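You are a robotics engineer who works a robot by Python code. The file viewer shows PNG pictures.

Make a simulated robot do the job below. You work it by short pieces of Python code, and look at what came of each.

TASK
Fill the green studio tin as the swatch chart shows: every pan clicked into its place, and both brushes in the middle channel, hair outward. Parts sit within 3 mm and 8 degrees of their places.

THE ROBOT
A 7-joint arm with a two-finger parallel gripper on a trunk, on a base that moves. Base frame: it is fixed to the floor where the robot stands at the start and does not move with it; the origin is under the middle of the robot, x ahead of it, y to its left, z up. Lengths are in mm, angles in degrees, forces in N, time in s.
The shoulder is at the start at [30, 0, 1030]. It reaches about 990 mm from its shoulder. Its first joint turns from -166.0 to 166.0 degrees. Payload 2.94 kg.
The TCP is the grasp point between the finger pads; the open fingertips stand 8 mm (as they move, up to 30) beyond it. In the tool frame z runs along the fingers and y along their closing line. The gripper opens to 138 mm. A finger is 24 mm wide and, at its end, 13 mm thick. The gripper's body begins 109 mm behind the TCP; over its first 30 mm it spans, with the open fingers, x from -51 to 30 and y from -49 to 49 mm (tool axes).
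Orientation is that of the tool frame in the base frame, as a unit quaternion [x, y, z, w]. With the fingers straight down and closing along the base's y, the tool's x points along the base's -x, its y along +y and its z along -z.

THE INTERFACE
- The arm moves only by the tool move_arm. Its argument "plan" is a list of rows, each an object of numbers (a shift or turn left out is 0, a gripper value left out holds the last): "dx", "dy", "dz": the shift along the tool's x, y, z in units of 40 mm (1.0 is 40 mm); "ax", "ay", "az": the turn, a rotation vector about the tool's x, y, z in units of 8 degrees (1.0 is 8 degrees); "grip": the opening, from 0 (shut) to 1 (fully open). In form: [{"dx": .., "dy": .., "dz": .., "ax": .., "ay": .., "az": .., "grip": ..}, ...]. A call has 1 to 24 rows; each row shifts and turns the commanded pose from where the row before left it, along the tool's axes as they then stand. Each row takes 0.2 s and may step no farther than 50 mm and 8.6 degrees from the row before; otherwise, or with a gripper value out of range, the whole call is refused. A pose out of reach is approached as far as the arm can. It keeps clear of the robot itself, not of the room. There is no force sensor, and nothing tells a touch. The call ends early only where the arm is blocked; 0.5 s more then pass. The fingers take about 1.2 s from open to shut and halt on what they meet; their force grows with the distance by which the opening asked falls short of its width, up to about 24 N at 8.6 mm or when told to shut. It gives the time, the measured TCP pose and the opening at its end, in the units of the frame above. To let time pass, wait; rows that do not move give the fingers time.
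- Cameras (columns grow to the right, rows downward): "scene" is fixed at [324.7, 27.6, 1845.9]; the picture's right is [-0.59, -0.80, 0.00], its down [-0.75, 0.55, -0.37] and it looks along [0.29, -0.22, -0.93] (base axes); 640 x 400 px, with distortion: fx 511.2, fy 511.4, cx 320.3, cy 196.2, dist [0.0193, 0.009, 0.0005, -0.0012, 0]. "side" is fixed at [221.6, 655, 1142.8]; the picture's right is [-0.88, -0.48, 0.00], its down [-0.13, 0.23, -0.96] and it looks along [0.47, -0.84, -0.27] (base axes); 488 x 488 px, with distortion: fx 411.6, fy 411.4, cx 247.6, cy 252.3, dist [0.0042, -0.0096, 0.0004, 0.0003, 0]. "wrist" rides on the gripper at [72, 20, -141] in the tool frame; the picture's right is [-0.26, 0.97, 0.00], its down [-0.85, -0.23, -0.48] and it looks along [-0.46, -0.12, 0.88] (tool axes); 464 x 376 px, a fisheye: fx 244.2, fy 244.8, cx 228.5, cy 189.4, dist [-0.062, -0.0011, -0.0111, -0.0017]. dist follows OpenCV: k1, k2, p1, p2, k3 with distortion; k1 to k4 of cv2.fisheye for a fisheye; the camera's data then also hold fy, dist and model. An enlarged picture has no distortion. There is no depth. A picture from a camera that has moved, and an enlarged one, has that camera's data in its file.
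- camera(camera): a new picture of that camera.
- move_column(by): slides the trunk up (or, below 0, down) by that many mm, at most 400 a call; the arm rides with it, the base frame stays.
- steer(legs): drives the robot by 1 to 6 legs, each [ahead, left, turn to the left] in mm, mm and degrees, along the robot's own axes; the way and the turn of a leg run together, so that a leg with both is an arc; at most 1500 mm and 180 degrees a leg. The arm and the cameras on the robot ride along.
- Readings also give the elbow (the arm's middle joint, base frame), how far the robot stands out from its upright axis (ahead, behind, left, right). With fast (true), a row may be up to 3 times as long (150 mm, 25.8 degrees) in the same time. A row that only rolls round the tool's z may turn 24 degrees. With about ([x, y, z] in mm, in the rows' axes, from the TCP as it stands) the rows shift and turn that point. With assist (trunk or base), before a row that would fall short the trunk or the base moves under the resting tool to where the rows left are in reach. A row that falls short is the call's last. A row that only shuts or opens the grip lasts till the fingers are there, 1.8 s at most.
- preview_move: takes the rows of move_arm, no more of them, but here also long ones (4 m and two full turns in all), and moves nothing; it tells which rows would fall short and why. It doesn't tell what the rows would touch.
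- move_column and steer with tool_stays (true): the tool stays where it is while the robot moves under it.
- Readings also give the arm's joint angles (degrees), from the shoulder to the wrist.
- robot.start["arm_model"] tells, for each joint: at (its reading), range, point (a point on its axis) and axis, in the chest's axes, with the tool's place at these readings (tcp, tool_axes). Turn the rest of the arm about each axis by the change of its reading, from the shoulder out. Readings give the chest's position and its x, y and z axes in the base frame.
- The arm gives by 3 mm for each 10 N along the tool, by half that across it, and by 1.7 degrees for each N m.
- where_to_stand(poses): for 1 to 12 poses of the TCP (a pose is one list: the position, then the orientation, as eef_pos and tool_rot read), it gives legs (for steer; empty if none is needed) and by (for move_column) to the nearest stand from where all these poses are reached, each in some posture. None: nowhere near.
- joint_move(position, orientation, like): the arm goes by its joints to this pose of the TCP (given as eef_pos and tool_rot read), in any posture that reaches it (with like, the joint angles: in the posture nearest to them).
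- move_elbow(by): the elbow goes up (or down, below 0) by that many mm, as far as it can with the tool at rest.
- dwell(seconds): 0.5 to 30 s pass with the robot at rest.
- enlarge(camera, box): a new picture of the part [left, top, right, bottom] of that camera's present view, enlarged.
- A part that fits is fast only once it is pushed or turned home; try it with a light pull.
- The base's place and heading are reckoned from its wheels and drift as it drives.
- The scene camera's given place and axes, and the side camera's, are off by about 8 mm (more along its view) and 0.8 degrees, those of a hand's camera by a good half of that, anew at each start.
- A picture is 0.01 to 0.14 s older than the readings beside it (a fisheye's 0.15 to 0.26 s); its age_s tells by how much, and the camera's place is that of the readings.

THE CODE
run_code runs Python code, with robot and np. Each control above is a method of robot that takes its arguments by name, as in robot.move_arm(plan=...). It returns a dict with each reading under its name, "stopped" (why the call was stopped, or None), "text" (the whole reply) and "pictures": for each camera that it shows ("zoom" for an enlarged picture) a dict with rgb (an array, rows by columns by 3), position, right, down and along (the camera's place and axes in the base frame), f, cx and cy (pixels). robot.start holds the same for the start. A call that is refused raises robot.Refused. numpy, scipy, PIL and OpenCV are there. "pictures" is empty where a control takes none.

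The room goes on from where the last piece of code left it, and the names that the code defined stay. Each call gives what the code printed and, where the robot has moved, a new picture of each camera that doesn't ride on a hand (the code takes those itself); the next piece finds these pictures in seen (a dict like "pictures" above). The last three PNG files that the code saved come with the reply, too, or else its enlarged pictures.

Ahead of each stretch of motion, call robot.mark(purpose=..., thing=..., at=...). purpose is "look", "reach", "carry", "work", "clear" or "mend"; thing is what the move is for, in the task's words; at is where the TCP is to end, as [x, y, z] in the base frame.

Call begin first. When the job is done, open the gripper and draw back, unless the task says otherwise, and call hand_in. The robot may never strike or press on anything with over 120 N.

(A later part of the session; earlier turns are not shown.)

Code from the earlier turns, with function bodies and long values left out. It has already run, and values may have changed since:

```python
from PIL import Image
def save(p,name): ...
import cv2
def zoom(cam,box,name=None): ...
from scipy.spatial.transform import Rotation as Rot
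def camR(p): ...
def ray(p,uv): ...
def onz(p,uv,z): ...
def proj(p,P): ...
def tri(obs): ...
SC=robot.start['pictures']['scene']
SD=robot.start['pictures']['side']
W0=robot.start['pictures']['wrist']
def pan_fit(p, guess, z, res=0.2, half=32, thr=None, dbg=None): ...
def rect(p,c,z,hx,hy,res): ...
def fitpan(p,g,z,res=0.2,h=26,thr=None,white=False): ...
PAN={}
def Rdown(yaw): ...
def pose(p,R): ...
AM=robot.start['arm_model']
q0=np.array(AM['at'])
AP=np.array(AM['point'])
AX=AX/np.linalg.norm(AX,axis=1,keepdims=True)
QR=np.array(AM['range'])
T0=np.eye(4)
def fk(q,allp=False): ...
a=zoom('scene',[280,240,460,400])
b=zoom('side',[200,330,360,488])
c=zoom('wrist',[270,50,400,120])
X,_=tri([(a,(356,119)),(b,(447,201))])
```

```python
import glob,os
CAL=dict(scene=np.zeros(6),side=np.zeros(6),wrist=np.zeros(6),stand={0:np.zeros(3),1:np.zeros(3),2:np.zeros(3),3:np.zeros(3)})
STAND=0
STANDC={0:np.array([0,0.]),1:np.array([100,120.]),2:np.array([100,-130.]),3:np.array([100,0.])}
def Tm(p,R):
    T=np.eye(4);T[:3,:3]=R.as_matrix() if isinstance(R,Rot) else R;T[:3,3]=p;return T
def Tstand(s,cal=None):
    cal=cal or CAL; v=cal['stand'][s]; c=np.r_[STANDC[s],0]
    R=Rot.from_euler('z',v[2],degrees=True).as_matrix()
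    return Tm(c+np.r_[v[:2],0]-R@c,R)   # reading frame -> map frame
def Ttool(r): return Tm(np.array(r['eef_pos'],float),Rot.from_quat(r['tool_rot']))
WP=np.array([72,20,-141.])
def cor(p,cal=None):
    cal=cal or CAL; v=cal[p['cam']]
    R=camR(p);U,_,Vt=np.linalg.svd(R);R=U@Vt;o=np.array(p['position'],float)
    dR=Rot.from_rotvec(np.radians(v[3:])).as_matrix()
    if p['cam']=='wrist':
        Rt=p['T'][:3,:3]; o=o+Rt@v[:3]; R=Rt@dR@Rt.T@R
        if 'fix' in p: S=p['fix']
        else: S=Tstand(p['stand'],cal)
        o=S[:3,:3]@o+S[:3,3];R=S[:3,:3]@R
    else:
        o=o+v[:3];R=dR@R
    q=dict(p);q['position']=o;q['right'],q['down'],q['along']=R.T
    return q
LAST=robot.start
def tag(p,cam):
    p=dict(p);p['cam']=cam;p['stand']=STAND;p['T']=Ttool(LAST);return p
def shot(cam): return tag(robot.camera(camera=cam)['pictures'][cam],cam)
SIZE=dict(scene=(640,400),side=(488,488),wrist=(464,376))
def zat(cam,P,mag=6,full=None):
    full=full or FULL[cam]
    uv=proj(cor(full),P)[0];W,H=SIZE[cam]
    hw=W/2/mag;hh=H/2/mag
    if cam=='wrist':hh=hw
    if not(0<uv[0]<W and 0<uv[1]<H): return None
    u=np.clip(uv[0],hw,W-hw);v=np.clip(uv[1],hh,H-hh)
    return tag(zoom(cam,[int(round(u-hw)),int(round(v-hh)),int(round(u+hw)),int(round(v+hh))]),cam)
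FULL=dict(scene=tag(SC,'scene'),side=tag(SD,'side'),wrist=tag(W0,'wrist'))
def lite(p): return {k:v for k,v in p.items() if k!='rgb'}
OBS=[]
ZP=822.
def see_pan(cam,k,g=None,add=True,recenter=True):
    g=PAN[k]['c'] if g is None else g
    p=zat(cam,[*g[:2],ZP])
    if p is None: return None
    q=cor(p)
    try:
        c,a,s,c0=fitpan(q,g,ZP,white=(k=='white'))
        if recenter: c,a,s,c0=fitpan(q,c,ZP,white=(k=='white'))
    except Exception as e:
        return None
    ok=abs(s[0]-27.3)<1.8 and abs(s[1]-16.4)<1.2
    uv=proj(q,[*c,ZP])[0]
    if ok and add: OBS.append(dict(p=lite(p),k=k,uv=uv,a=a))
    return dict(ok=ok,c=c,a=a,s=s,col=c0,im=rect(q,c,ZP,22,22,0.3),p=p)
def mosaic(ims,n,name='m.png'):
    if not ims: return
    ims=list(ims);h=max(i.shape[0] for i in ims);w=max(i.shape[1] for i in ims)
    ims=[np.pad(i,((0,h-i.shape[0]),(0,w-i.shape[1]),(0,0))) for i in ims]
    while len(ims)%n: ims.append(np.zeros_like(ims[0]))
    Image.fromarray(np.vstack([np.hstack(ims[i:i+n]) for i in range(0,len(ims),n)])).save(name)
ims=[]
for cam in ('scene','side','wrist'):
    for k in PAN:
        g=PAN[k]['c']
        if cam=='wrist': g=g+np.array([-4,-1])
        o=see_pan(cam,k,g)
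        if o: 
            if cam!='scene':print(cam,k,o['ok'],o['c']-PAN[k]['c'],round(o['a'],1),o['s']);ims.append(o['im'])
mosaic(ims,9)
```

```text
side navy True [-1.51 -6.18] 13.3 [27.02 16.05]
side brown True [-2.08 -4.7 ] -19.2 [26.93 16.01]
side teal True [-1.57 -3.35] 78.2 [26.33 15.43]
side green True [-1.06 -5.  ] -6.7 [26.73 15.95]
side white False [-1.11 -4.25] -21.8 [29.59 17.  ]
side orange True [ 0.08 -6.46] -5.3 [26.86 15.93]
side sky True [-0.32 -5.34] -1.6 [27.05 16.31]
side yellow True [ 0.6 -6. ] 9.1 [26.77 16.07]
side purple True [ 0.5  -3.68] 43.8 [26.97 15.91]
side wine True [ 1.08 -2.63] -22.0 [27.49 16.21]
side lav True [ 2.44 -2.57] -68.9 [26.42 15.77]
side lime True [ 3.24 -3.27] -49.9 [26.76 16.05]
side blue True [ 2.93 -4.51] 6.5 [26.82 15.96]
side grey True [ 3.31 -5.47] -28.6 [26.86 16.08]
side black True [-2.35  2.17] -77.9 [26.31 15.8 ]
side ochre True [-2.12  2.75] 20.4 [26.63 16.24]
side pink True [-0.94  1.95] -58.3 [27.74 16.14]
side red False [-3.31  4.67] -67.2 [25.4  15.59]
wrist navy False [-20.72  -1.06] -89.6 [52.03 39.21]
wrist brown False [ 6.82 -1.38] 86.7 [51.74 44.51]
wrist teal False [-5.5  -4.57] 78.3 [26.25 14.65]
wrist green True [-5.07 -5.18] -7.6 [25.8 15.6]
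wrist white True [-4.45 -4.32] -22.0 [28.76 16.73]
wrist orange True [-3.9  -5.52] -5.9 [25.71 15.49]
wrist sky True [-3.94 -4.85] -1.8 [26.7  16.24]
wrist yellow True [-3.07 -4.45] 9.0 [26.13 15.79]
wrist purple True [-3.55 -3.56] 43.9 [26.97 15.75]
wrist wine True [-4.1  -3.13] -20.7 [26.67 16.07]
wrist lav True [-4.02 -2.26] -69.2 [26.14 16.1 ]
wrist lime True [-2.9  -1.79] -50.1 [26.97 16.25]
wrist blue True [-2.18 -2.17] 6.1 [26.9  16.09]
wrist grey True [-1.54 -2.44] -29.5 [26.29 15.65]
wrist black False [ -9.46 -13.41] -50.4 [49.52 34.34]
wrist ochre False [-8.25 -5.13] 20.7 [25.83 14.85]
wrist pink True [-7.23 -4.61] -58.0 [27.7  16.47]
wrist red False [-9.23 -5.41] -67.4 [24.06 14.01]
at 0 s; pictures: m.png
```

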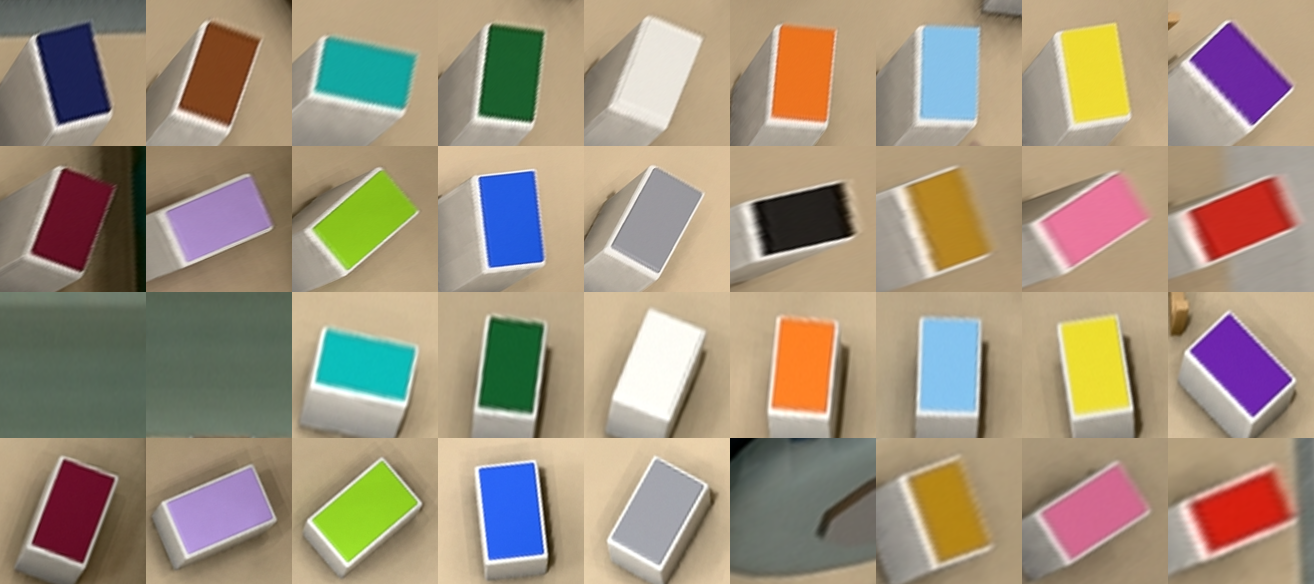

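```python
FING0=dict(side=tag(zoom('side',[290,120,372,202]),'side'),wl=tag(zoom('wrist',[85,175,165,255]),'wrist'),wr=tag(zoom('wrist',[305,115,385,195]),'wrist'))
FZ={'tin_scene':tag(zoom('scene',[270,200,410,316]),'scene'),'tin_side':tag(zoom('side',[268,250,350,332]),'side')}
TINS=[tag(zoom('scene',[280,240,386,306]),'scene'),tag(zoom('scene',[300,206,406,272]),'scene')]
def show(r):
    print('t',r['clock'],'pos',r['eef_pos'],'rot',r['tool_rot'],'open',r['opening'],'q',r['joint angles'],'stop',r['stopped'])
robot.mark(purpose='reach',thing='the far pans and the swatch chart',at=[482,258,1098])
LAST=robot.steer(legs=[[102,120,0]]);STAND=1
print(LAST['text'])
```

```text
clock: 1.8
eef_pos: [481.7, 255.3, 1097.7]
tool_rot: [-0.001, 1.0, 0.0, 0.001]
opening: 138.1
joint angles: [-17.4, -1.4, 4.1, 100.4, 0.1, 81.0, 21.4]
elbow: [154.5, 127.8, 1390.8]
trunk travel left (down, up): [-250.0, 204.0]
robot x, y, heading: [103.6, 114.0, 0.4]
stands out: [431.0, 283.0, 283.0, 283.0]
chest position: [100.3, 117.4, 1029.7]
chest axes: [[1.0, 0.0009, 0.0001], [-0.0009, 1.0, 0.0002], [-0.0001, -0.0002, 1.0]]
at 2 s; pictures: scene, side, 145_zoom.png, 146_zoom.png, 147_zoom.png
```

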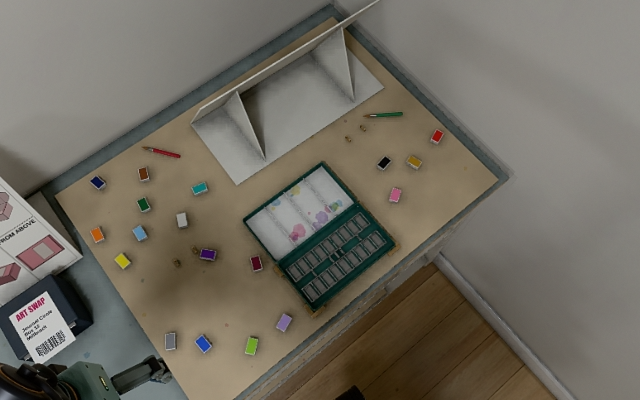

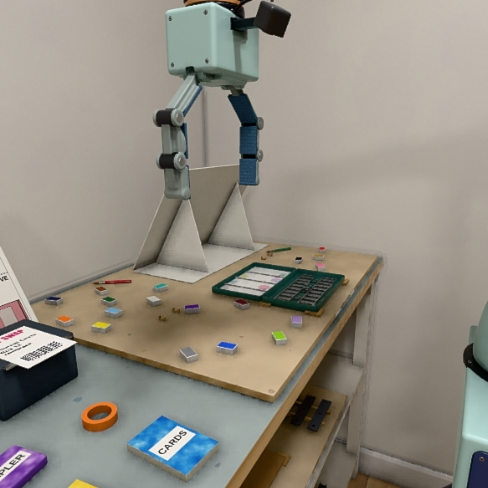

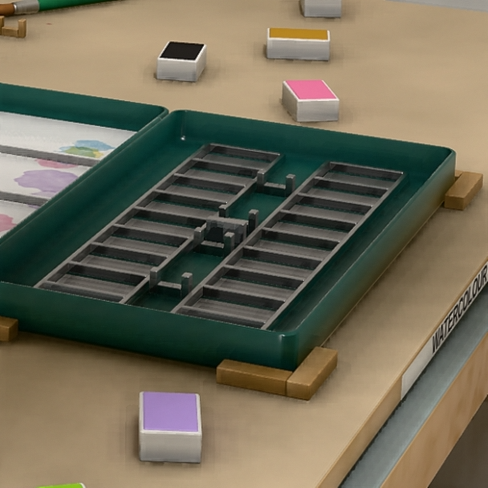

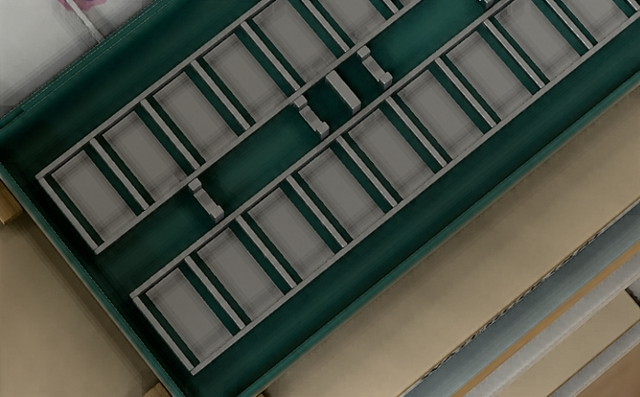

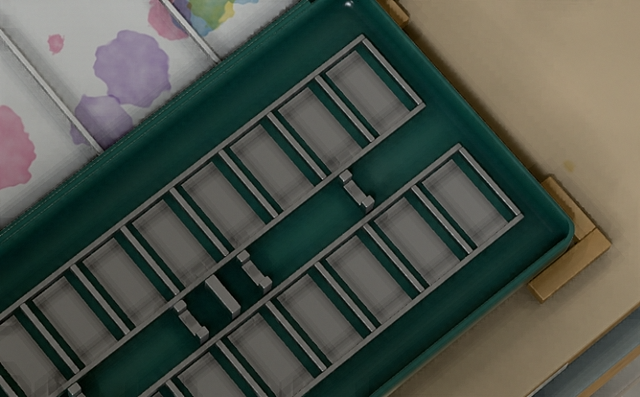

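```python
from scipy.optimize import least_squares, minimize
def wrist_sweep(names=None,off=np.zeros(2),verbose=True,name='m.png'):
    FULL['wrist']=shot('wrist');ims=[]
    for k in (names or PAN):
        if PAN[k].get('gone'):continue
        o=see_pan('wrist',k,PAN[k]['c']+off)
        if o and o['ok']:
            if verbose:print(k,o['c']-PAN[k]['c'],round(o['a']-PAN[k]['a'],1),o['s'])
            ims.append(o['im'])
    mosaic(ims,9,name)
wrist_sweep(off=np.array([-4,-3]))
save(FULL['wrist'],'w0.png')
# chart corners
CH=np.array([[818,-76,1073],[832,-490,1073],[978,-490,815],[964,-80,815.]])
CN=np.array([0.868,0.03,0.497]);CC=CH.mean(0)
def camfrom(T):
    R=T[:3,:3]
    return dict(position=T[:3,3]+R@WP,right=R@np.array([-0.26,0.9651,0]),down=R@np.array([-0.8485,-0.2305,-0.4763]),along=R@np.array([-0.4598,-0.1244,0.8793]),f=244.2,fy=244.8,cx=228.5,cy=189.4,dist=W0['dist'],model='fisheye')
def Rlean(yaw,lean,az=0):
    # tool down with given yaw, then tips swung toward azimuth az by lean degrees
    ax=np.array([np.sin(np.radians(az)),-np.cos(np.radians(az)),0])
    return Rot.from_rotvec(ax*np.radians(lean))*Rdown(yaw)
for sz in (1030,1110):
  sh=np.array([130,117,sz])
  best=[]
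  for yaw in (-90,-110,-130,-150):
    for lean in (20,30,40,50):
      for az in (0,-15,-30):
        R=Rlean(yaw,lean,az);zt=R.apply([0,0,1])
        for wz in range(1200,1520,30):
          for wy in range(-200,150,40):
            d2=690**2-(wz-sz)**2-(wy-117)**2
            if d2<0: continue
            w=np.array([130+np.sqrt(d2),wy,wz]);p=w+272*zt
            if (p+30*zt)[0]>985 or (p+30*zt)[2]<1110: continue
            c=camfrom(Tm(p,R));uv=proj(c,CH)
            if uv[:,0].min()<20 or uv[:,0].max()>444 or uv[:,1].min()<5 or uv[:,1].max()>230: continue
            v=c['position']-CC;g=np.degrees(np.arcsin(v@CN/np.linalg.norm(v)))
            best.append((round(g,1),yaw,lean,az,p.round(),uv.round().ravel()))
  best.sort(key=lambda b:-b[0])
  print(sz)
  for y in (-90,-110,-130,-150):
    for b in [b for b in best if b[1]==y][:2]:print(b)
```

```text
navy [-7.03 -4.26] 0.1 [26.02 15.55]
brown [-7.63 -3.95] -0.3 [26.04 15.75]
green [-6.87 -3.92] -0.3 [26.12 15.75]
white [-5.73 -4.19] -0.7 [28.57 17.13]
orange [-5.83 -4.24] -0.4 [26.09 15.78]
sky [-6.02 -4.02] -0.8 [26.86 16.23]
yellow [-5.3 -3.8] -0.5 [26.2  15.64]
purple [-5.81 -3.49] -0.3 [27.27 15.98]
lav [-6.46 -3.82] -0.2 [26.23 16.2 ]
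lime [-5.96 -3.24] 0.0 [26.73 16.17]
blue [-5.1  -3.17] 0.2 [27.09 16.11]
grey [-4.64 -3.34] -1.4 [26.63 16.49]
pink [-8.51 -4.28] -0.3 [26.8 16.1]
1030
(np.float64(9.5), -90, 50, -30, array([ 802., -104., 1325.]), array([ 97.,  80., 175., 230., 160., 155., 117.,  42.]))
(np.float64(8.9), -90, 50, -30, array([ 804., -184., 1295.]), array([ 87.,  31., 173., 220., 157., 140., 115.,  15.]))
(np.float64(10.8), -110, 50, -30, array([ 791., -144., 1325.]), array([ 81., 101., 214., 229., 180., 163.,  98.,  69.]))
(np.float64(10.6), -110, 50, -30, array([ 815., -264., 1235.]), array([ 32.,  43., 214., 229., 173., 148.,  76.,  34.]))
(np.float64(13.3), -130, 50, -30, array([ 812., -224., 1265.]), array([ 36., 133., 252., 230., 197., 168.,  71., 100.]))
(np.float64(13.2), -130, 50, -30, array([ 804., -184., 1295.]), array([ 61., 144., 254., 229., 202., 172.,  83., 108.]))
(np.float64(18.4), -150, 40, -30, array([ 855., -127., 1172.]), array([131., 222., 368., 229., 291., 168., 136., 139.]))
(np.float64(17.6), -150, 40, -30, array([ 852.,  -47., 1202.]), array([197., 224., 373., 228., 304., 174., 169., 148.]))
1110
(np.float64(14.3), -90, 50, -30, array([ 844., -184., 1325.]), array([ 55.,  49., 152., 225., 142., 144.,  96.,  23.]))
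(np.float64(14.1), -90, 50, -30, array([ 849., -224., 1295.]), array([ 50.,  26., 152., 224., 142., 139.,  95.,  10.]))
(np.float64(15.1), -110, 50, -30, array([ 828., -224., 1325.]), array([ 34.,  85., 188., 227., 160., 156.,  72.,  58.]))
(np.float64(14.6), -110, 50, -30, array([ 830., -264., 1295.]), array([ 22.,  65., 187., 224., 157., 149.,  66.,  46.]))
(np.float64(16.6), -130, 40, -30, array([ 820., -207., 1262.]), array([ 63., 129., 276., 227., 229., 158., 102.,  88.]))
(np.float64(16.5), -130, 40, -30, array([ 815., -167., 1292.]), array([ 88., 140., 278., 227., 233., 163., 114.,  96.]))
(np.float64(20.9), -150, 30, -30, array([ 851., -148., 1144.]), array([120., 205., 389., 224., 314., 147., 147., 110.]))
(np.float64(20.8), -150, 30, -30, array([ 858.,  -68., 1174.]), array([195., 216., 393., 226., 327., 156., 182., 123.]))
at 2 s; pictures: m.png, w0.png
```

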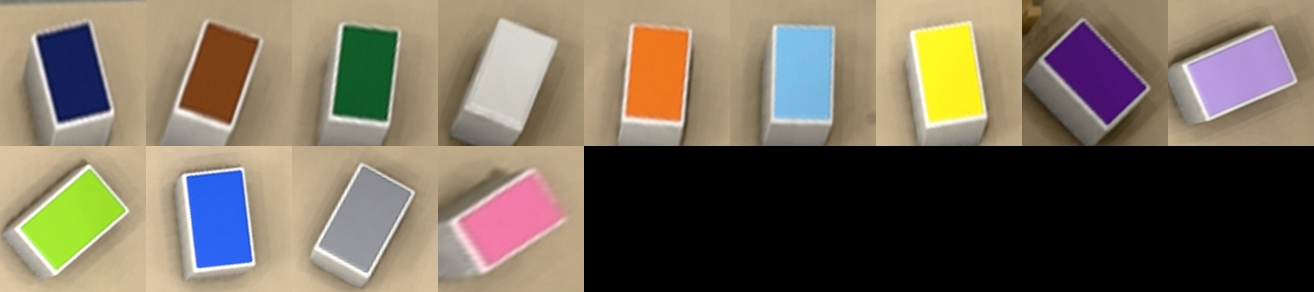

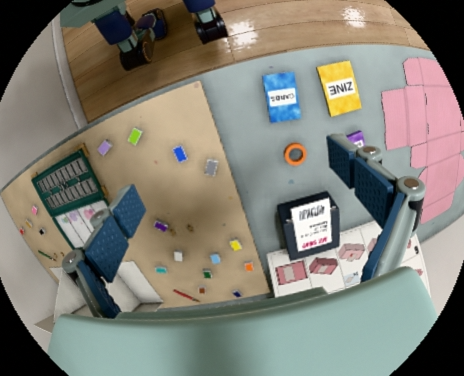

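```python
def Tchest(r):
    return Tm(np.array(r['chest position'],float),np.array(r['chest axes'],float).T)
def ik(T,qs,Tc,w=0.02):
    Tl=np.linalg.inv(Tc)@T
    def f(q):
        F=fk(q);return np.r_[F[:3,3]-Tl[:3,3],300*Rot.from_matrix(F[:3,:3]@Tl[:3,:3].T).as_rotvec(),w*(q-qs)]
    s=least_squares(f,np.clip(qs,QR[:,0]+.01,QR[:,1]-.01),bounds=(QR[:,0],QR[:,1]))
    return s.x,np.linalg.norm(s.fun[:6])
mask=np.zeros((376,464),np.uint8)
cv2.fillPoly(mask,[np.array([[135,180],[150,215],[115,280],[125,310],[250,300],[355,280],[375,225],[325,180],[323,130],[380,145],[430,185],[415,265],[464,330],[464,376],[0,376],[50,315],[58,255],[95,210]])],1)
yy,xx=np.mgrid[:376,:464];mask[np.hypot(xx-228,yy-189)>235]=1
uu,vv=np.meshgrid(np.linspace(0,1,9),np.linspace(0,1,5))
CG=(CH[0]+uu.reshape(-1,1)*(CH[1]-CH[0])+vv.reshape(-1,1)*(CH[3]-CH[0]))
for sz in (1110,1150):
  best=[]
  for yaw in (-110,-130,-150,-170):
    for lean in (15,25,35,45):
      for az in (15,0,-15,-30):
        R=Rlean(yaw,lean,az);zt=R.apply([0,0,1])
        for wz in range(1250,1520,25):
          for wy in range(-160,150,40):
            d2=695**2-(wz-sz)**2-(wy-117)**2
            if d2<0: continue
            w=np.array([130+np.sqrt(d2),wy,wz]);p=w+272*zt
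            tips=np.array([p+R.apply([0,s*80,8]) for s in(-1,1)])
            if tips[:,0].max()>995: continue
            dd=(tips-CC)@CN
            if any((t[2]<1115 and t[1]<-20 and d<50) for t,d in zip(tips,dd)):continue
            c=camfrom(Tm(p,R));uv=proj(c,CG).round().astype(int)
            if uv[:,0].min()<5 or uv[:,0].max()>458 or uv[:,1].min()<5 or uv[:,1].max()>370: continue
            if mask[uv[:,1],uv[:,0]].any():continue
            v=c['position']-CC;g=np.degrees(np.arcsin(v@CN/np.linalg.norm(v)))
            best.append((round(g,1),yaw,lean,az,p.round(),uv[[0,8,44,36]].ravel()))
  best.sort(key=lambda b:-b[0])
  print(sz)
  for y in (-110,-130,-150,-170):
    for b in [b for b in best if b[1]==y][:3]:print(b)
```

```text
1110
(np.float64(18.0), -110, 35, -30, array([ 873.,  -78., 1202.]), array([125, 183, 271, 289, 245, 201, 153,  95]))
(np.float64(17.8), -110, 35, -30, array([ 865., -158., 1177.]), array([ 80, 131, 269, 283, 240, 185, 136,  64]))
(np.float64(17.8), -110, 35, -30, array([ 864., -118., 1202.]), array([106, 153, 268, 281, 241, 191, 145,  79]))
(np.float64(21.1), -130, 35, -30, array([ 886.,  -78., 1177.]), array([147, 228, 332, 278, 283, 196, 154, 124]))
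(np.float64(20.8), -130, 35, -30, array([ 892.,  -38., 1177.]), array([176, 245, 337, 282, 290, 203, 168, 136]))
(np.float64(20.2), -130, 35, -30, array([ 864., -118., 1202.]), array([118, 190, 320, 262, 272, 182, 141, 108]))
(np.float64(24.2), -150, 45, -30, array([ 923.,  -56., 1208.]), array([179, 289, 359, 262, 290, 206, 150, 191]))
(np.float64(23.5), -150, 45, -30, array([ 911.,  -56., 1233.]), array([174, 275, 351, 257, 284, 203, 149, 187]))
(np.float64(22.9), -150, 45, -30, array([ 915.,  -16., 1233.]), array([202, 278, 359, 257, 293, 205, 165, 191]))
(np.float64(18.5), -170, 15, -30, array([ 803.,  -75., 1137.]), array([219, 153, 453, 134, 372,  68, 204,  67]))
(np.float64(18.1), -170, 15, -30, array([ 799.,  -35., 1162.]), array([256, 143, 451, 131, 376,  70, 223,  67]))
(np.float64(17.7), -170, 15, -30, array([ 791., -115., 1137.]), array([174, 146, 445, 126, 360,  62, 184,  64]))
1150
(np.float64(19.5), -110, 35, -30, array([ 872., -158., 1202.]), array([ 75, 133, 258, 278, 232, 184, 131,  68]))
(np.float64(19.4), -110, 35, -30, array([ 872., -118., 1227.]), array([ 99, 154, 258, 277, 234, 190, 139,  82]))
(np.float64(19.0), -110, 35, -30, array([ 869., -198., 1177.]), array([ 51, 105, 260, 278, 232, 177, 124,  51]))
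(np.float64(22.2), -130, 35, -30, array([ 899.,  -38., 1202.]), array([167, 242, 328, 281, 283, 203, 164, 139]))
(np.float64(22.0), -130, 45, -30, array([ 923.,   24., 1258.]), array([171, 270, 303, 288, 255, 224, 147, 177]))
(np.float64(21.7), -130, 35, -30, array([ 872., -118., 1227.]), array([114, 192, 310, 261, 265, 183, 137, 112]))
(np.float64(25.4), -150, 45, -30, array([ 930.,  -56., 1233.]), array([173, 289, 351, 265, 284, 209, 148, 195]))
(np.float64(24.7), -150, 45, -30, array([ 934.,  -16., 1233.]), array([201, 291, 358, 264, 293, 211, 164, 199]))
(np.float64(24.7), -150, 45, -30, array([ 919.,  -56., 1258.]), array([168, 276, 343, 259, 279, 206, 146, 191]))
(np.float64(19.4), -170, 15, -30, array([ 798., -115., 1162.]), array([177, 151, 436, 128, 355,  66, 185,  70]))
(np.float64(19.4), -170, 15, -30, array([ 798.,  -75., 1187.]), array([215, 144, 436, 128, 361,  69, 204,  71]))
(np.float64(19.2), -170, 15, -15, array([ 802., -138., 1137.]), array([156, 161, 450, 136, 365,  69, 184,  74]))
at 2 s; pictures: none, as the robot has not moved
```

```python
def s2R(s):
    l=np.hypot(s[4],s[5]);az=np.degrees(np.arctan2(s[5],s[4]))
    return Rlean(s[3],l,az)
def s2T(s): return Tm(np.array(s[:3],float),s2R(s))
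def T2s(T,yawref=0):
    z=T[:3,2];l=np.degrees(np.arccos(np.clip(-z[2],-1,1)));az=np.arctan2(z[1],z[0])
    Rl=Rlean(0,l,np.degrees(az))*Rdown(0).inv()
    Ry=(Rl.inv()*Rot.from_matrix(T[:3,:3])*Rdown(0).inv()).as_rotvec()[2]
    yaw=np.degrees(Ry);yaw=(yaw-yawref+180)%360-180+yawref
    return np.r_[T[:3,3],yaw,l*np.cos(az),l*np.sin(az)]
def S(x,y,z,yaw,lean=0,az=0): return np.array([x,y,z,yaw,lean*np.cos(np.radians(az)),lean*np.sin(np.radians(az))],float)
CMD=None;GRIP=1.0
def sync():
    global CMD
    CMD=T2s(Ttool(LAST),CMD[3] if CMD is not None else 0)
def dense(W,blend):
    W=[np.array(w,float) for w in W];out=[W[0]]
    def ln(a,b): return max(np.linalg.norm((b-a)[:3]),5.5*np.linalg.norm((b-a)[3:6]),1e-6)
    cur=W[0]
    for i in range(1,len(W)):
        if i<len(W)-1:
            b=blend[i-1] if hasattr(blend,'__len__') else blend
            fa=min(0.5 if i>1 else 0.7,b/ln(W[i-1],W[i]));fb=min(0.5 if i<len(W)-2 else 0.7,b/ln(W[i],W[i+1]))
            A=W[i]+(W[i-1]-W[i])*fa;B=W[i]+(W[i+1]-W[i])*fb
            out+=[cur+(A-cur)*t for t in np.linspace(0,1,40)[1:]]
            out+=[(1-t)**2*A+2*t*(1-t)*W[i]+t*t*B for t in np.linspace(0,1,30)[1:]]
            cur=B
        else: out+=[cur+(W[i]-cur)*t for t in np.linspace(0,1,40)[1:]]
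    return np.array(out)
def plan_rows(way,grips=None,v=46,w=8.0,blend=50,v0=14,v1=8,acc=14,start=None):
    start=CMD if start is None else start
    g=[GRIP]
    for i in range(len(way)):
        gi=None if grips is None else (grips[i] if hasattr(grips,'__len__') else grips)
        g.append(g[-1] if gi is None else gi)
    W=[np.r_[s,gg] for s,gg in zip([start]+list(way),g)]
    D=dense(W,blend)
    Rs=Rot.concatenate([s2R(d) for d in D])
    dl=np.linalg.norm(np.diff(D[:,:3],axis=0),axis=1);da=np.degrees((Rs[:-1].inv()*Rs[1:]).magnitude())
    cs=np.r_[0,np.cumsum(np.maximum(np.maximum(dl,da*v/w),1e-6))];L=cs[-1]
    n=1
    while True:
        i=np.arange(n);st=np.minimum(np.minimum(v0+acc*i,v1+acc*(n-1-i)),v)
        if st.sum()>=L:break
        n+=1
    u=np.cumsum(st)*L/st.sum()
    P=np.array([np.interp(u,cs,D[:,j]) for j in range(7)]).T;P[-1]=W[-1]
    rows=[];Tp=s2T(start)
    for p in P:
        T=s2T(p);d=np.linalg.inv(Tp)@T;a=np.degrees(Rot.from_matrix(d[:3,:3]).as_rotvec())/8;t=d[:3,3]/40
        rows.append(dict(dx=float(t[0]),dy=float(t[1]),dz=float(t[2]),ax=float(a[0]),ay=float(a[1]),az=float(a[2]),grip=float(np.clip(p[6],0,1))));Tp=T
    return rows,P
def run_rows(rows,P):
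    global LAST,CMD,GRIP
    for i in range(0,len(rows),24):
        r=robot.move_arm(plan=rows[i:i+24]);LAST=r
        j=min(i+24,len(rows))-1;CMD=P[j][:6].copy();GRIP=float(np.clip(P[j][6],0,1))
        if r['stopped']:
            print('STOPPED',r['text']);sync();raise RuntimeError('stopped')
    return r
def go(way,grips=None,pre=False,quiet=False,**kw):
    rows,P=plan_rows(way,grips,**kw)
    if pre:
        print(len(rows),robot.preview_move(plan=rows[:24])['text']);return rows,P
    r=run_rows(rows,P)
    if not quiet: print('t',r['clock'],'n',len(rows),'cmd',CMD,'err',T2s(Ttool(r),CMD[3])-CMD,'open',r['opening'],'q',r['joint angles'],'chest',r['chest position'])
    return r
robot.mark(purpose='look',thing='the swatch chart',at=[895,-55,1205])
LAST=robot.move_column(by=90);show(LAST);print(LAST['chest position'])
sync();print(CMD)
LOOK=S(895,-55,1205,-135,40,-30)
rows,P=go([LOOK],pre=True)
print(ik(s2T(LOOK),np.array(LAST['joint angles']),Tchest(LAST)))
```

```text
t 3.5 pos [482.0, 256.4, 1187.2] rot [-0.001, 1.0, 0.0, 0.001] open 138.1 q [-17.1, -1.4, 4.3, 100.5, 0.1, 80.9, 21.4] stop None
[100.5, 116.3, 1119.8]
[ 482.    256.4  1187.2     0.11    0.11    0.  ]
21 every row is in reach
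(array([ -2.4 ,  44.83, -26.11,  43.51,   6.74,  55.97, 122.85]), np.float64(0.02361045168597368))
at 3 s; pictures: scene, side
```

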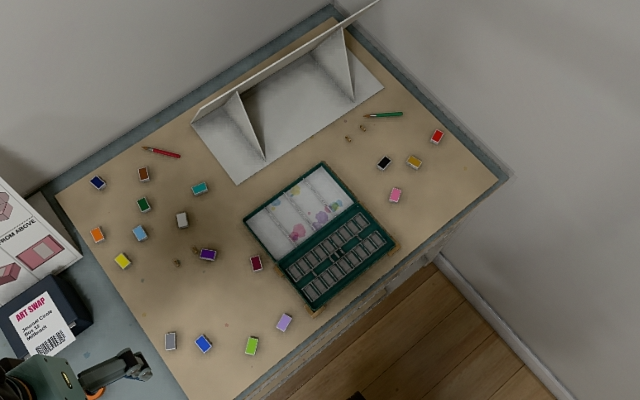

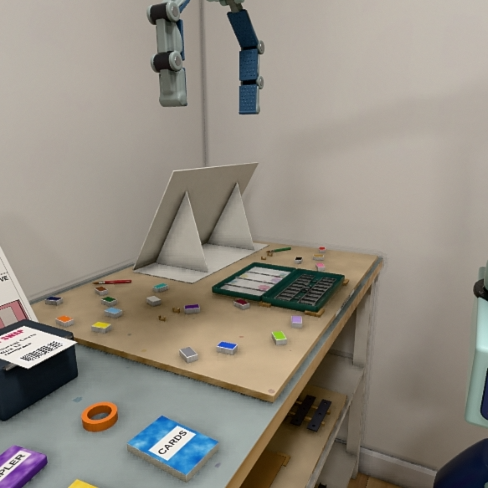

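```python
wrist_sweep(off=np.array([-6,-4]),verbose=False)
r=go([LOOK])
print(r['pictures'].keys())
FULL['wrist']=shot('wrist');save(FULL['wrist'],'w0.png')
uv=proj(FULL['wrist'],CH);print(uv)
lo=uv.min(0)-10;hi=uv.max(0)+10
CZ=tag(zoom('wrist',[int(lo[0]),int(lo[1]),int(hi[0]),int(hi[1])],'z0.png'),'wrist')
```

```text
t 8.0 n 21 cmd [ 895.    -55.   1205.   -135.     34.64  -20.  ] err [ 0.    0.3   0.1  -0.22 -0.25 -0.24] open 138.1 q [-0.4, 44.2, -20.9, 43.4, 1.6, 56.2, 124.9] chest [100.5, 116.1, 1119.8]
dict_keys([])
[[158.45 245.47]
 [331.58 271.28]
 [275.56 199.71]
 [148.07 147.3 ]]
at 8 s; pictures: scene, side, m.png, w0.png, z0.png
```

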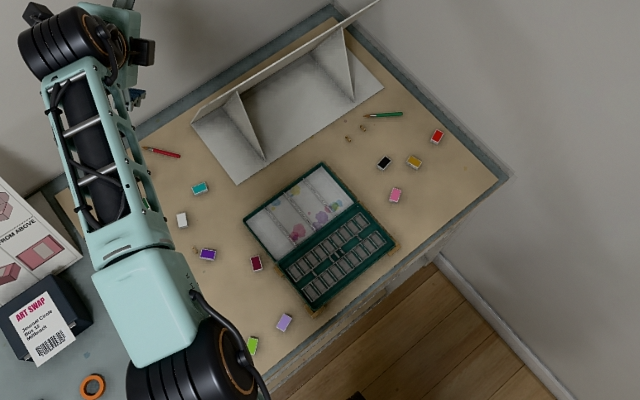

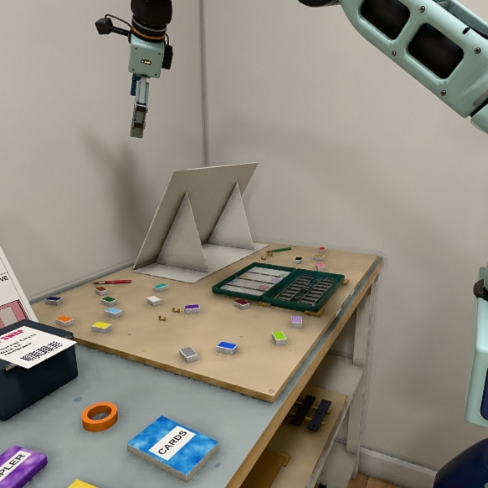

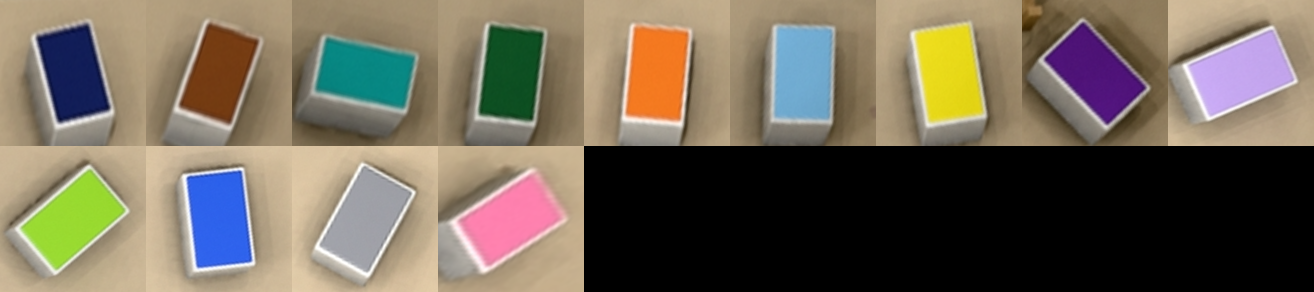

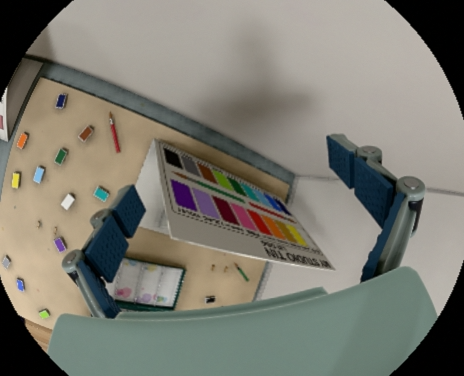

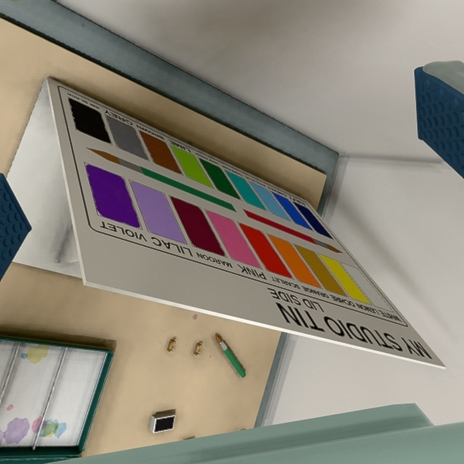

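```python
# chart corners in the enlarged picture -> plane fit
cu=np.array([[84,284],[444,366],[326,213],[48,78]],float)  # top(+y), top(-y), bottom(-y), bottom(+y)
d=ray(CZ,cu);o=CZ['position']
t=((CC-o)@CN)/(d@CN);Q=o+d*t[:,None];print(Q)
W,H=1300,920
U,V=np.meshgrid((np.arange(W)+.5)/W,(np.arange(H)+.5)/H)
# viewer faces the chart: left is -y end
Hm=cv2.getPerspectiveTransform(np.float32([[0,0],[1,0],[1,1],[0,1]]),np.float32([cu[1],cu[0],cu[3],cu[2]]))
g=cv2.perspectiveTransform(np.dstack([U,V]).reshape(-1,1,2),Hm).reshape(-1,2)
D=ray(CZ,g);P3=o+D*400
acc=np.zeros((H,W,3));wt=np.zeros((H,W))
for (u,v) in [(180,170),(180,215),(225,190),(225,230),(265,210),(270,245),(305,240)]:
    p=zoom('wrist',[u-39,v-39,u+39,v+39])
    c=(P3-p['position'])@camR(p);uv=(c[:,:2]/c[:,2:]*p['f']+[p['cx'],p['cy']]).reshape(H,W,2).astype(np.float32)
    h,w=p['rgb'].shape[:2]
    m=np.clip(np.minimum(np.minimum(uv[...,0],w-1-uv[...,0]),np.minimum(uv[...,1],h-1-uv[...,1])),0,60)
    acc+=cv2.remap(p['rgb'],uv[...,0],uv[...,1],cv2.INTER_CUBIC)*m[...,None];wt+=m
CHART=(acc/np.maximum(wt,1e-6)[...,None]).clip(0,255).astype(np.uint8)
Image.fromarray(CHART).save('chart.png')
wrist_sweep(off=np.array([-6,-4]))
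```

```text
[[ 827.79  -96.83 1055.32]
 [ 835.14 -518.45 1067.93]
 [ 987.1  -567.24  805.48]
 [1000.86 -101.09  753.32]]
green [15.09 -2.82] -0.1 [27.07 16.25]
sky [14.34 -2.31] -0.7 [26.86 16.13]
yellow [14.19 -1.83] 0.4 [27.14 16.3 ]
at 8 s; pictures: chart.png, m.png
```

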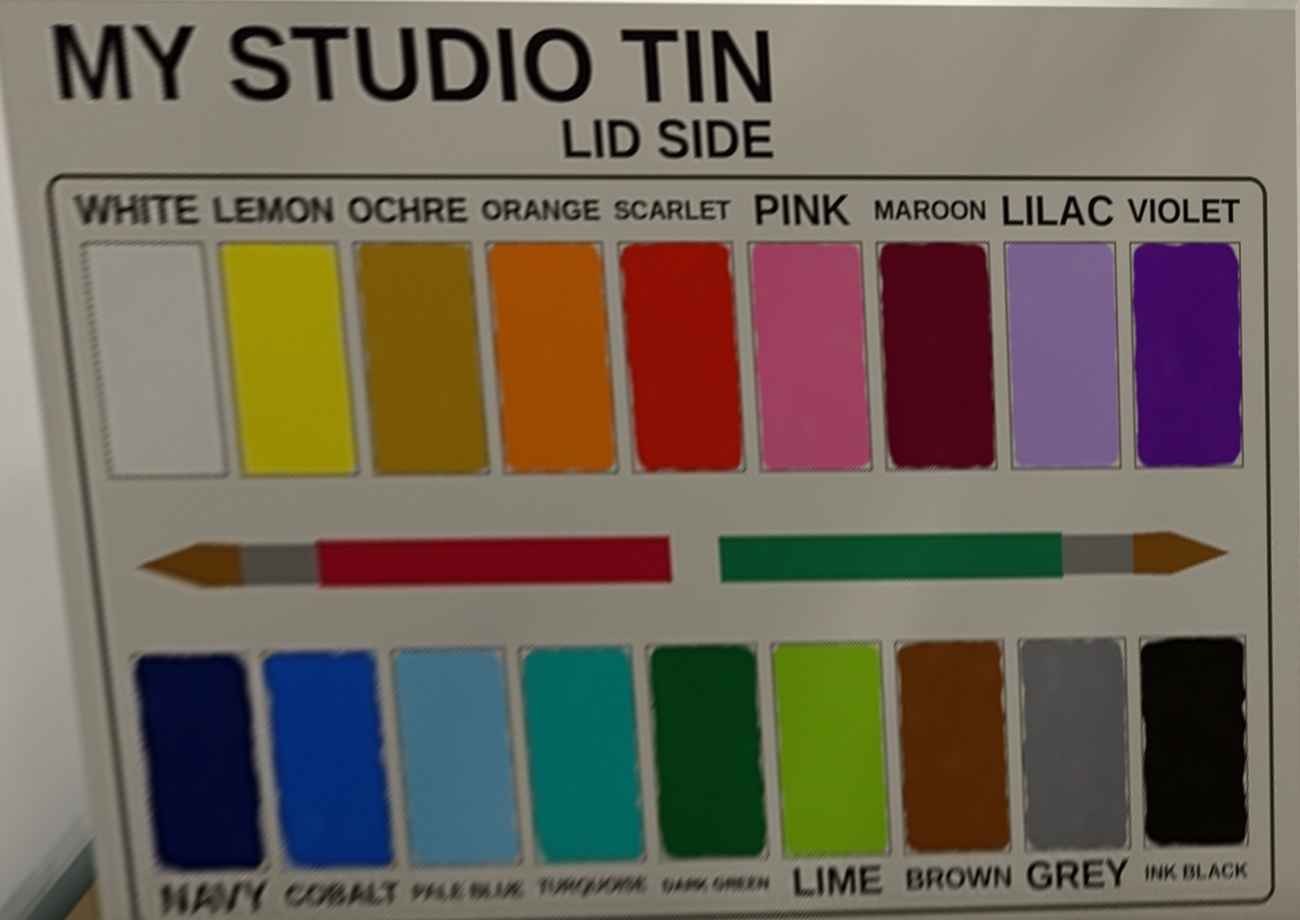

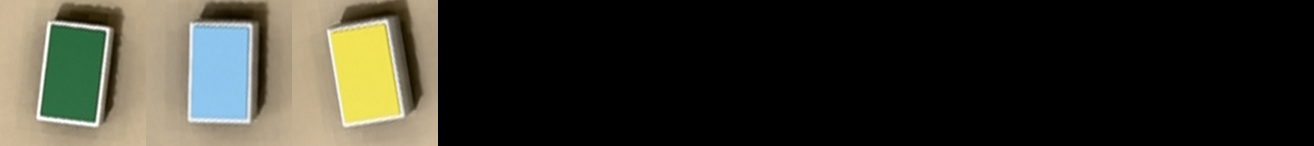

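```python
def chartview(u0,u1,v0,v1,W,H,cs):
    U,V=np.meshgrid(u0+(u1-u0)*(np.arange(W)+.5)/W,v0+(v1-v0)*(np.arange(H)+.5)/H)
    g=cv2.perspectiveTransform(np.dstack([U,V]).reshape(-1,1,2),Hm).reshape(-1,2)
    P3=o+ray(CZ,g)*400
    acc=np.zeros((H,W,3));wt=np.zeros((H,W))
    for (u,v) in cs:
        p=zoom('wrist',[u-39,v-39,u+39,v+39])
        c=(P3-p['position'])@camR(p);uv=(c[:,:2]/c[:,2:]*p['f']+[p['cx'],p['cy']]).reshape(H,W,2).astype(np.float32)
        h,w=p['rgb'].shape[:2]
        m=np.clip(np.minimum(np.minimum(uv[...,0],w-1-uv[...,0]),np.minimum(uv[...,1],h-1-uv[...,1])),0,60)
        acc+=cv2.remap(p['rgb'],uv[...,0],uv[...,1],cv2.INTER_CUBIC)*m[...,None];wt+=m
    return (acc/np.maximum(wt,1e-6)[...,None]).clip(0,255).astype(np.uint8)
o=CZ['position']
im=chartview(0,1.03,0.9,1.2,1400,300,[(180,160),(215,170),(245,185),(275,200),(180,160),(215,170),(245,185),(275,200)])
Image.fromarray(np.clip(im*1.5,0,255).astype(np.uint8)).save('chart.png')
n=len(OBS)
OBS[:]=OBS[:-3]
wrist_sweep(off=np.array([15,-3]))
```

```text
navy [17.05 -2.04] 0.0 [26.7  15.96]
brown [15.96 -3.41] 0.1 [27.18 16.29]
teal [14.43 -3.97] 0.4 [27.06 15.87]
green [15.06 -2.83] -0.0 [27.09 16.24]
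white [14.3  -3.13] -0.2 [27.87 17.12]
orange [15.28 -1.45] 0.4 [26.62 16.06]
sky [14.52 -2.54] -0.0 [27.39 16.61]
yellow [14.14 -1.85] 0.3 [27.   16.23]
purple [13.69 -2.77] -0.2 [27.05 15.65]
blue [14.2  -2.42] 1.0 [25.66 15.46]
black [14.3  -2.24] 0.5 [26.1  15.28]
at 8 s; pictures: chart.png, m.png
```

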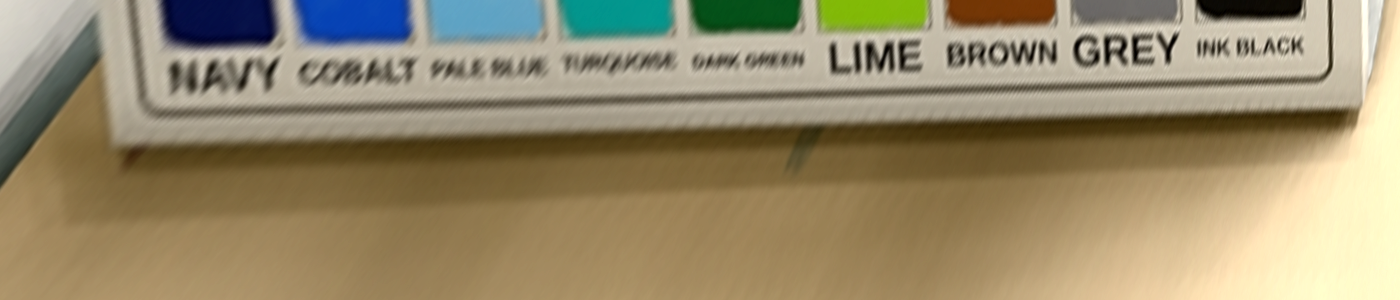

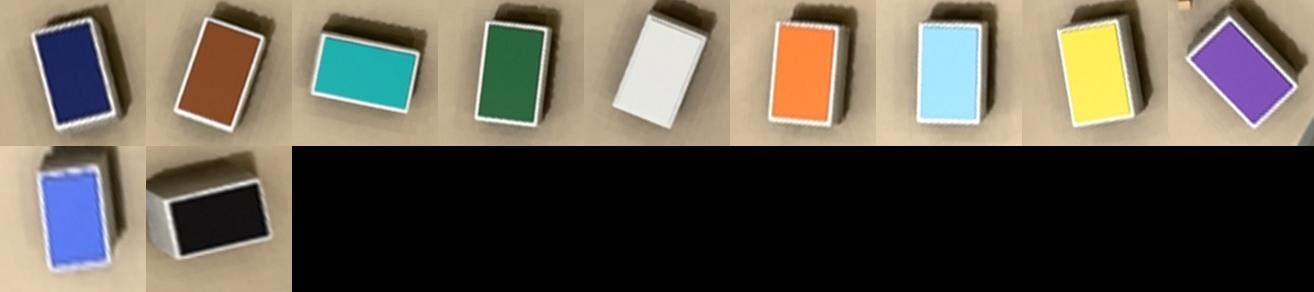

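```python
import copy
NAMES=list(PAN)
def prep(o):
    if 'd' not in o:
        p=o['p'];o['d']=ray(p,o['uv'])[0];o['o']=np.array(p['position'],float)
        o['view']=(p['stand'],)+tuple(p['T'][:3,3].round(1)) if p['cam']=='wrist' else None
EXTRA=[]   # extra landmarks: obs with k not a pan (free 3D points)
def bundle(verbose=True,sp=0.4,sr=0.12):
    global ZP,LM,VIEWC
    obs=[o for o in OBS if not o.get('bad')]
    for o in obs:prep(o)
    views=sorted({o['view'] for o in obs if o['view']});vi={v:i for i,v in enumerate(views)}
    ex=sorted({o['k'] for o in obs if o['k'] not in PAN})
    names=NAMES+ex;ni={k:i for i,k in enumerate(names)}
    cam=np.array([['scene','side','wrist'].index(o['p']['cam']) for o in obs])
    D=np.array([o['d'] for o in obs]);O=np.array([o['o'] for o in obs]);K=np.array([ni[o['k']] for o in obs])
    RT=np.array([o['p']['T'][:3,:3] for o in obs]);PT=np.array([o['p']['T'][:3,3] for o in obs]);ST=np.array([o['p']['stand'] for o in obs]);VI=np.array([vi.get(o['view'],0) for o in obs])
    sig=np.array([o.get('sig',0.5 if o['k']=='white' else 0.18) for o in obs])
    w=cam==2;nP=len(NAMES)
    def unpack(x):
        i=18;st=np.zeros((4,3));st[[0,2,3]]=x[i:i+9].reshape(3,3);i+=9
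        zp=x[i];i+=1;xy=x[i:i+2*nP].reshape(-1,2);i+=2*nP
        E=x[i:i+3*len(ex)].reshape(-1,3);i+=3*len(ex)
        return x[:18].reshape(3,6),st,np.vstack([np.c_[xy,np.full(nP,zp)],E]),x[i:].reshape(-1,6)
    SCc=np.array([np.r_[STANDC[s],0] for s in range(4)])
    def f(x,raw=False):
        c,st,L,vv=unpack(x);d=D.copy();o=O.copy()
        for j in(0,1):
            m=cam==j;d[m]=Rot.from_rotvec(np.radians(c[j,3:])).apply(D[m]);o[m]+=c[j,:3]
        Rw=Rot.from_rotvec(np.radians(c[2,3:])).as_matrix()
        d[w]=np.einsum('nij,jk,nlk,nl->ni',RT[w],Rw,RT[w],D[w]);o[w]+=RT[w]@c[2,:3]
        Rv=Rot.from_rotvec(np.radians(vv[VI[w],3:]));d[w]=Rv.apply(d[w]);o[w]=Rv.apply(o[w]-PT[w])+PT[w]+vv[VI[w],:3]
        Rs=Rot.from_rotvec(np.c_[np.zeros((w.sum(),2)),np.radians(st[ST[w],2])]);cc=SCc[ST[w]]
        d[w]=Rs.apply(d[w]);o[w]=Rs.apply(o[w]-cc)+cc+np.c_[st[ST[w],:2],np.zeros(w.sum())]
        v=L[K]-o;e=v-(v*d).sum(1)[:,None]*d
        if raw:return e
        pr=np.r_[(c[:2]/np.r_[6,6,6,.6,.6,.6]).ravel(),c[2]/np.r_[4,4,4,.5,.5,.5],(st[[0,2,3]]/np.r_[4,4,.5]).ravel(),(vv/np.r_[sp,sp,sp,sr,sr,sr]).ravel()]
        return np.r_[(e/sig[:,None]).ravel(),pr]
    ex0=[tri([(cor(o['p']),o['uv']) for o in obs if o['k']==k])[0] for k in ex]
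    x0=np.r_[CAL['scene'],CAL['side'],CAL['wrist'],CAL['stand'][0],CAL['stand'][2],CAL['stand'][3],ZP,np.ravel([PAN[k].get('c0',PAN[k]['c']) for k in NAMES]),np.ravel(ex0),np.zeros(6*len(views))]
    s=least_squares(f,x0,loss='soft_l1',f_scale=2.0)
    c,st,L,vv=unpack(s.x);e=f(s.x,True)
    cov=np.linalg.inv(s.jac.T@s.jac);sd=np.sqrt(np.diag(cov))
    CAL['scene'],CAL['side'],CAL['wrist']=c.copy()
    for j in(0,2,3):CAL['stand'][j]=st[j].copy()
    ZP=L[0,2];LM={k:L[ni[k]] for k in names};VIEWC={v:vv[i] for v,i in vi.items()}
    for k in NAMES:PAN[k]['c']=L[ni[k],:2].copy()
    if verbose:
        print('cams\n',c,'\nsd\n',sd[:18].reshape(3,6),'\nstands',st.ravel(),'ZP',round(ZP,2),'+-',round(sd[27],2),'xy sd',sd[28:30])
        for j in range(3):print('rms',j,np.sqrt((e[cam==j]**2).sum(1).mean()).round(2),end='; ')
        print()
        for v,i in list(vi.items())[-8:]:print(np.array(v),vv[i],(VI[w]==i).sum())
    return obs,e
obs,e=bundle()
for o,ee in zip(obs,e):
    if np.linalg.norm(ee)>0.5:print(o['p']['cam'],o['k'],ee)
for k in NAMES:print(k,PAN[k]['c'])
```

```text
cams
 [[-3.36 -1.7   4.21 -0.22 -0.25 -0.32]
 [-6.69  6.43  1.88 -0.09 -0.11  0.11]
 [-3.34 -2.64  2.61  0.13 -0.64 -0.19]] 
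sd
 [[2.19 2.43 3.54 0.1  0.11 0.19]
 [2.78 2.86 3.23 0.02 0.02 0.18]
 [1.33 1.39 3.06 0.08 0.08 0.19]] 
stands [-2.61 -2.7   0.1   0.    0.    0.   -0.    0.    0.    0.   -0.   -0.  ] ZP 820.25 +- 4.02 xy sd [2.1  1.47]
rms 0 0.09; rms 1 0.09; rms 2 0.12; 
[   0.   380.2  138.6 1097.6] [-0.02 -0.03 -0.46  0.1   0.08  0.02] 12
[   1.   481.7  255.3 1097.7] [ 0.29  0.49 -0.35 -0.02  0.07 -0.12] 13
[   1.   482.   256.4 1187.2] [-0.08 -0.9   0.13  0.06 -0.1  -0.06] 13
[   1.   895.   -54.7 1205.1] [-0.13  0.19  0.82 -0.04  0.36  0.11] 11
navy [968.35 149.32]
brown [926.72  59.2 ]
teal [823.39 -21.04]
green [863.41  95.29]
white [783.25  47.74]
orange [861.28 205.6 ]
sky [811.33 133.14]
yellow [779.87 190.98]
purple [686.62  43.23]
wine [610.91 -26.14]
lav [478.84  -2.86]
lime [480.14  72.72]
blue [539.87 145.77]
grey [582.07 193.75]
black [ 630.11 -383.17]
ochre [ 591.96 -438.49]
pink [ 555.87 -353.35]
red [ 609.36 -522.73]
at 8 s; pictures: none, as the robot has not moved
```

```python
FL=tag(zoom('wrist',[85,165,163,243]),'wrist');FR=tag(zoom('wrist',[305,115,383,193]),'wrist')
FS=tag(zoom('side',[100,70,181,151]),'side')
def draw(p,P,col=(255,0,0),im=None,sc=2,lines=None):
    q=cor(p) if 'cam' in p else p
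    if im is None: im=cv2.resize(p['rgb'],None,fx=sc,fy=sc,interpolation=cv2.INTER_CUBIC)
    uv=(proj(q,P)+.5)*sc-.5
    for u in uv: cv2.circle(im,(int(round(u[0]*16)),int(round(u[1]*16))),32,col,1,cv2.LINE_AA,4)
    if lines:
        for a,b in lines: cv2.line(im,tuple(int(round(v*16)) for v in uv[a]),tuple(int(round(v*16)) for v in uv[b]),col,1,cv2.LINE_AA,4)
    return im
def tool2map(p,P):
    T=Tstand(p['stand'])@p['T'];return np.array(P,float)@T[:3,:3].T+T[:3,3]
tips=[[sx*12,sy*69,8] for sy in(-1,1) for sx in(-1,1)]
mosaic([draw(p,tool2map(p,tips)) for p in (FL,FR)],2,'z0.png')
mosaic([draw(p,tool2map(p,tips)) for p in (FING0['side'],FS)],2,'z1.png')
```

```text
at 8 s; pictures: z0.png, z1.png
```

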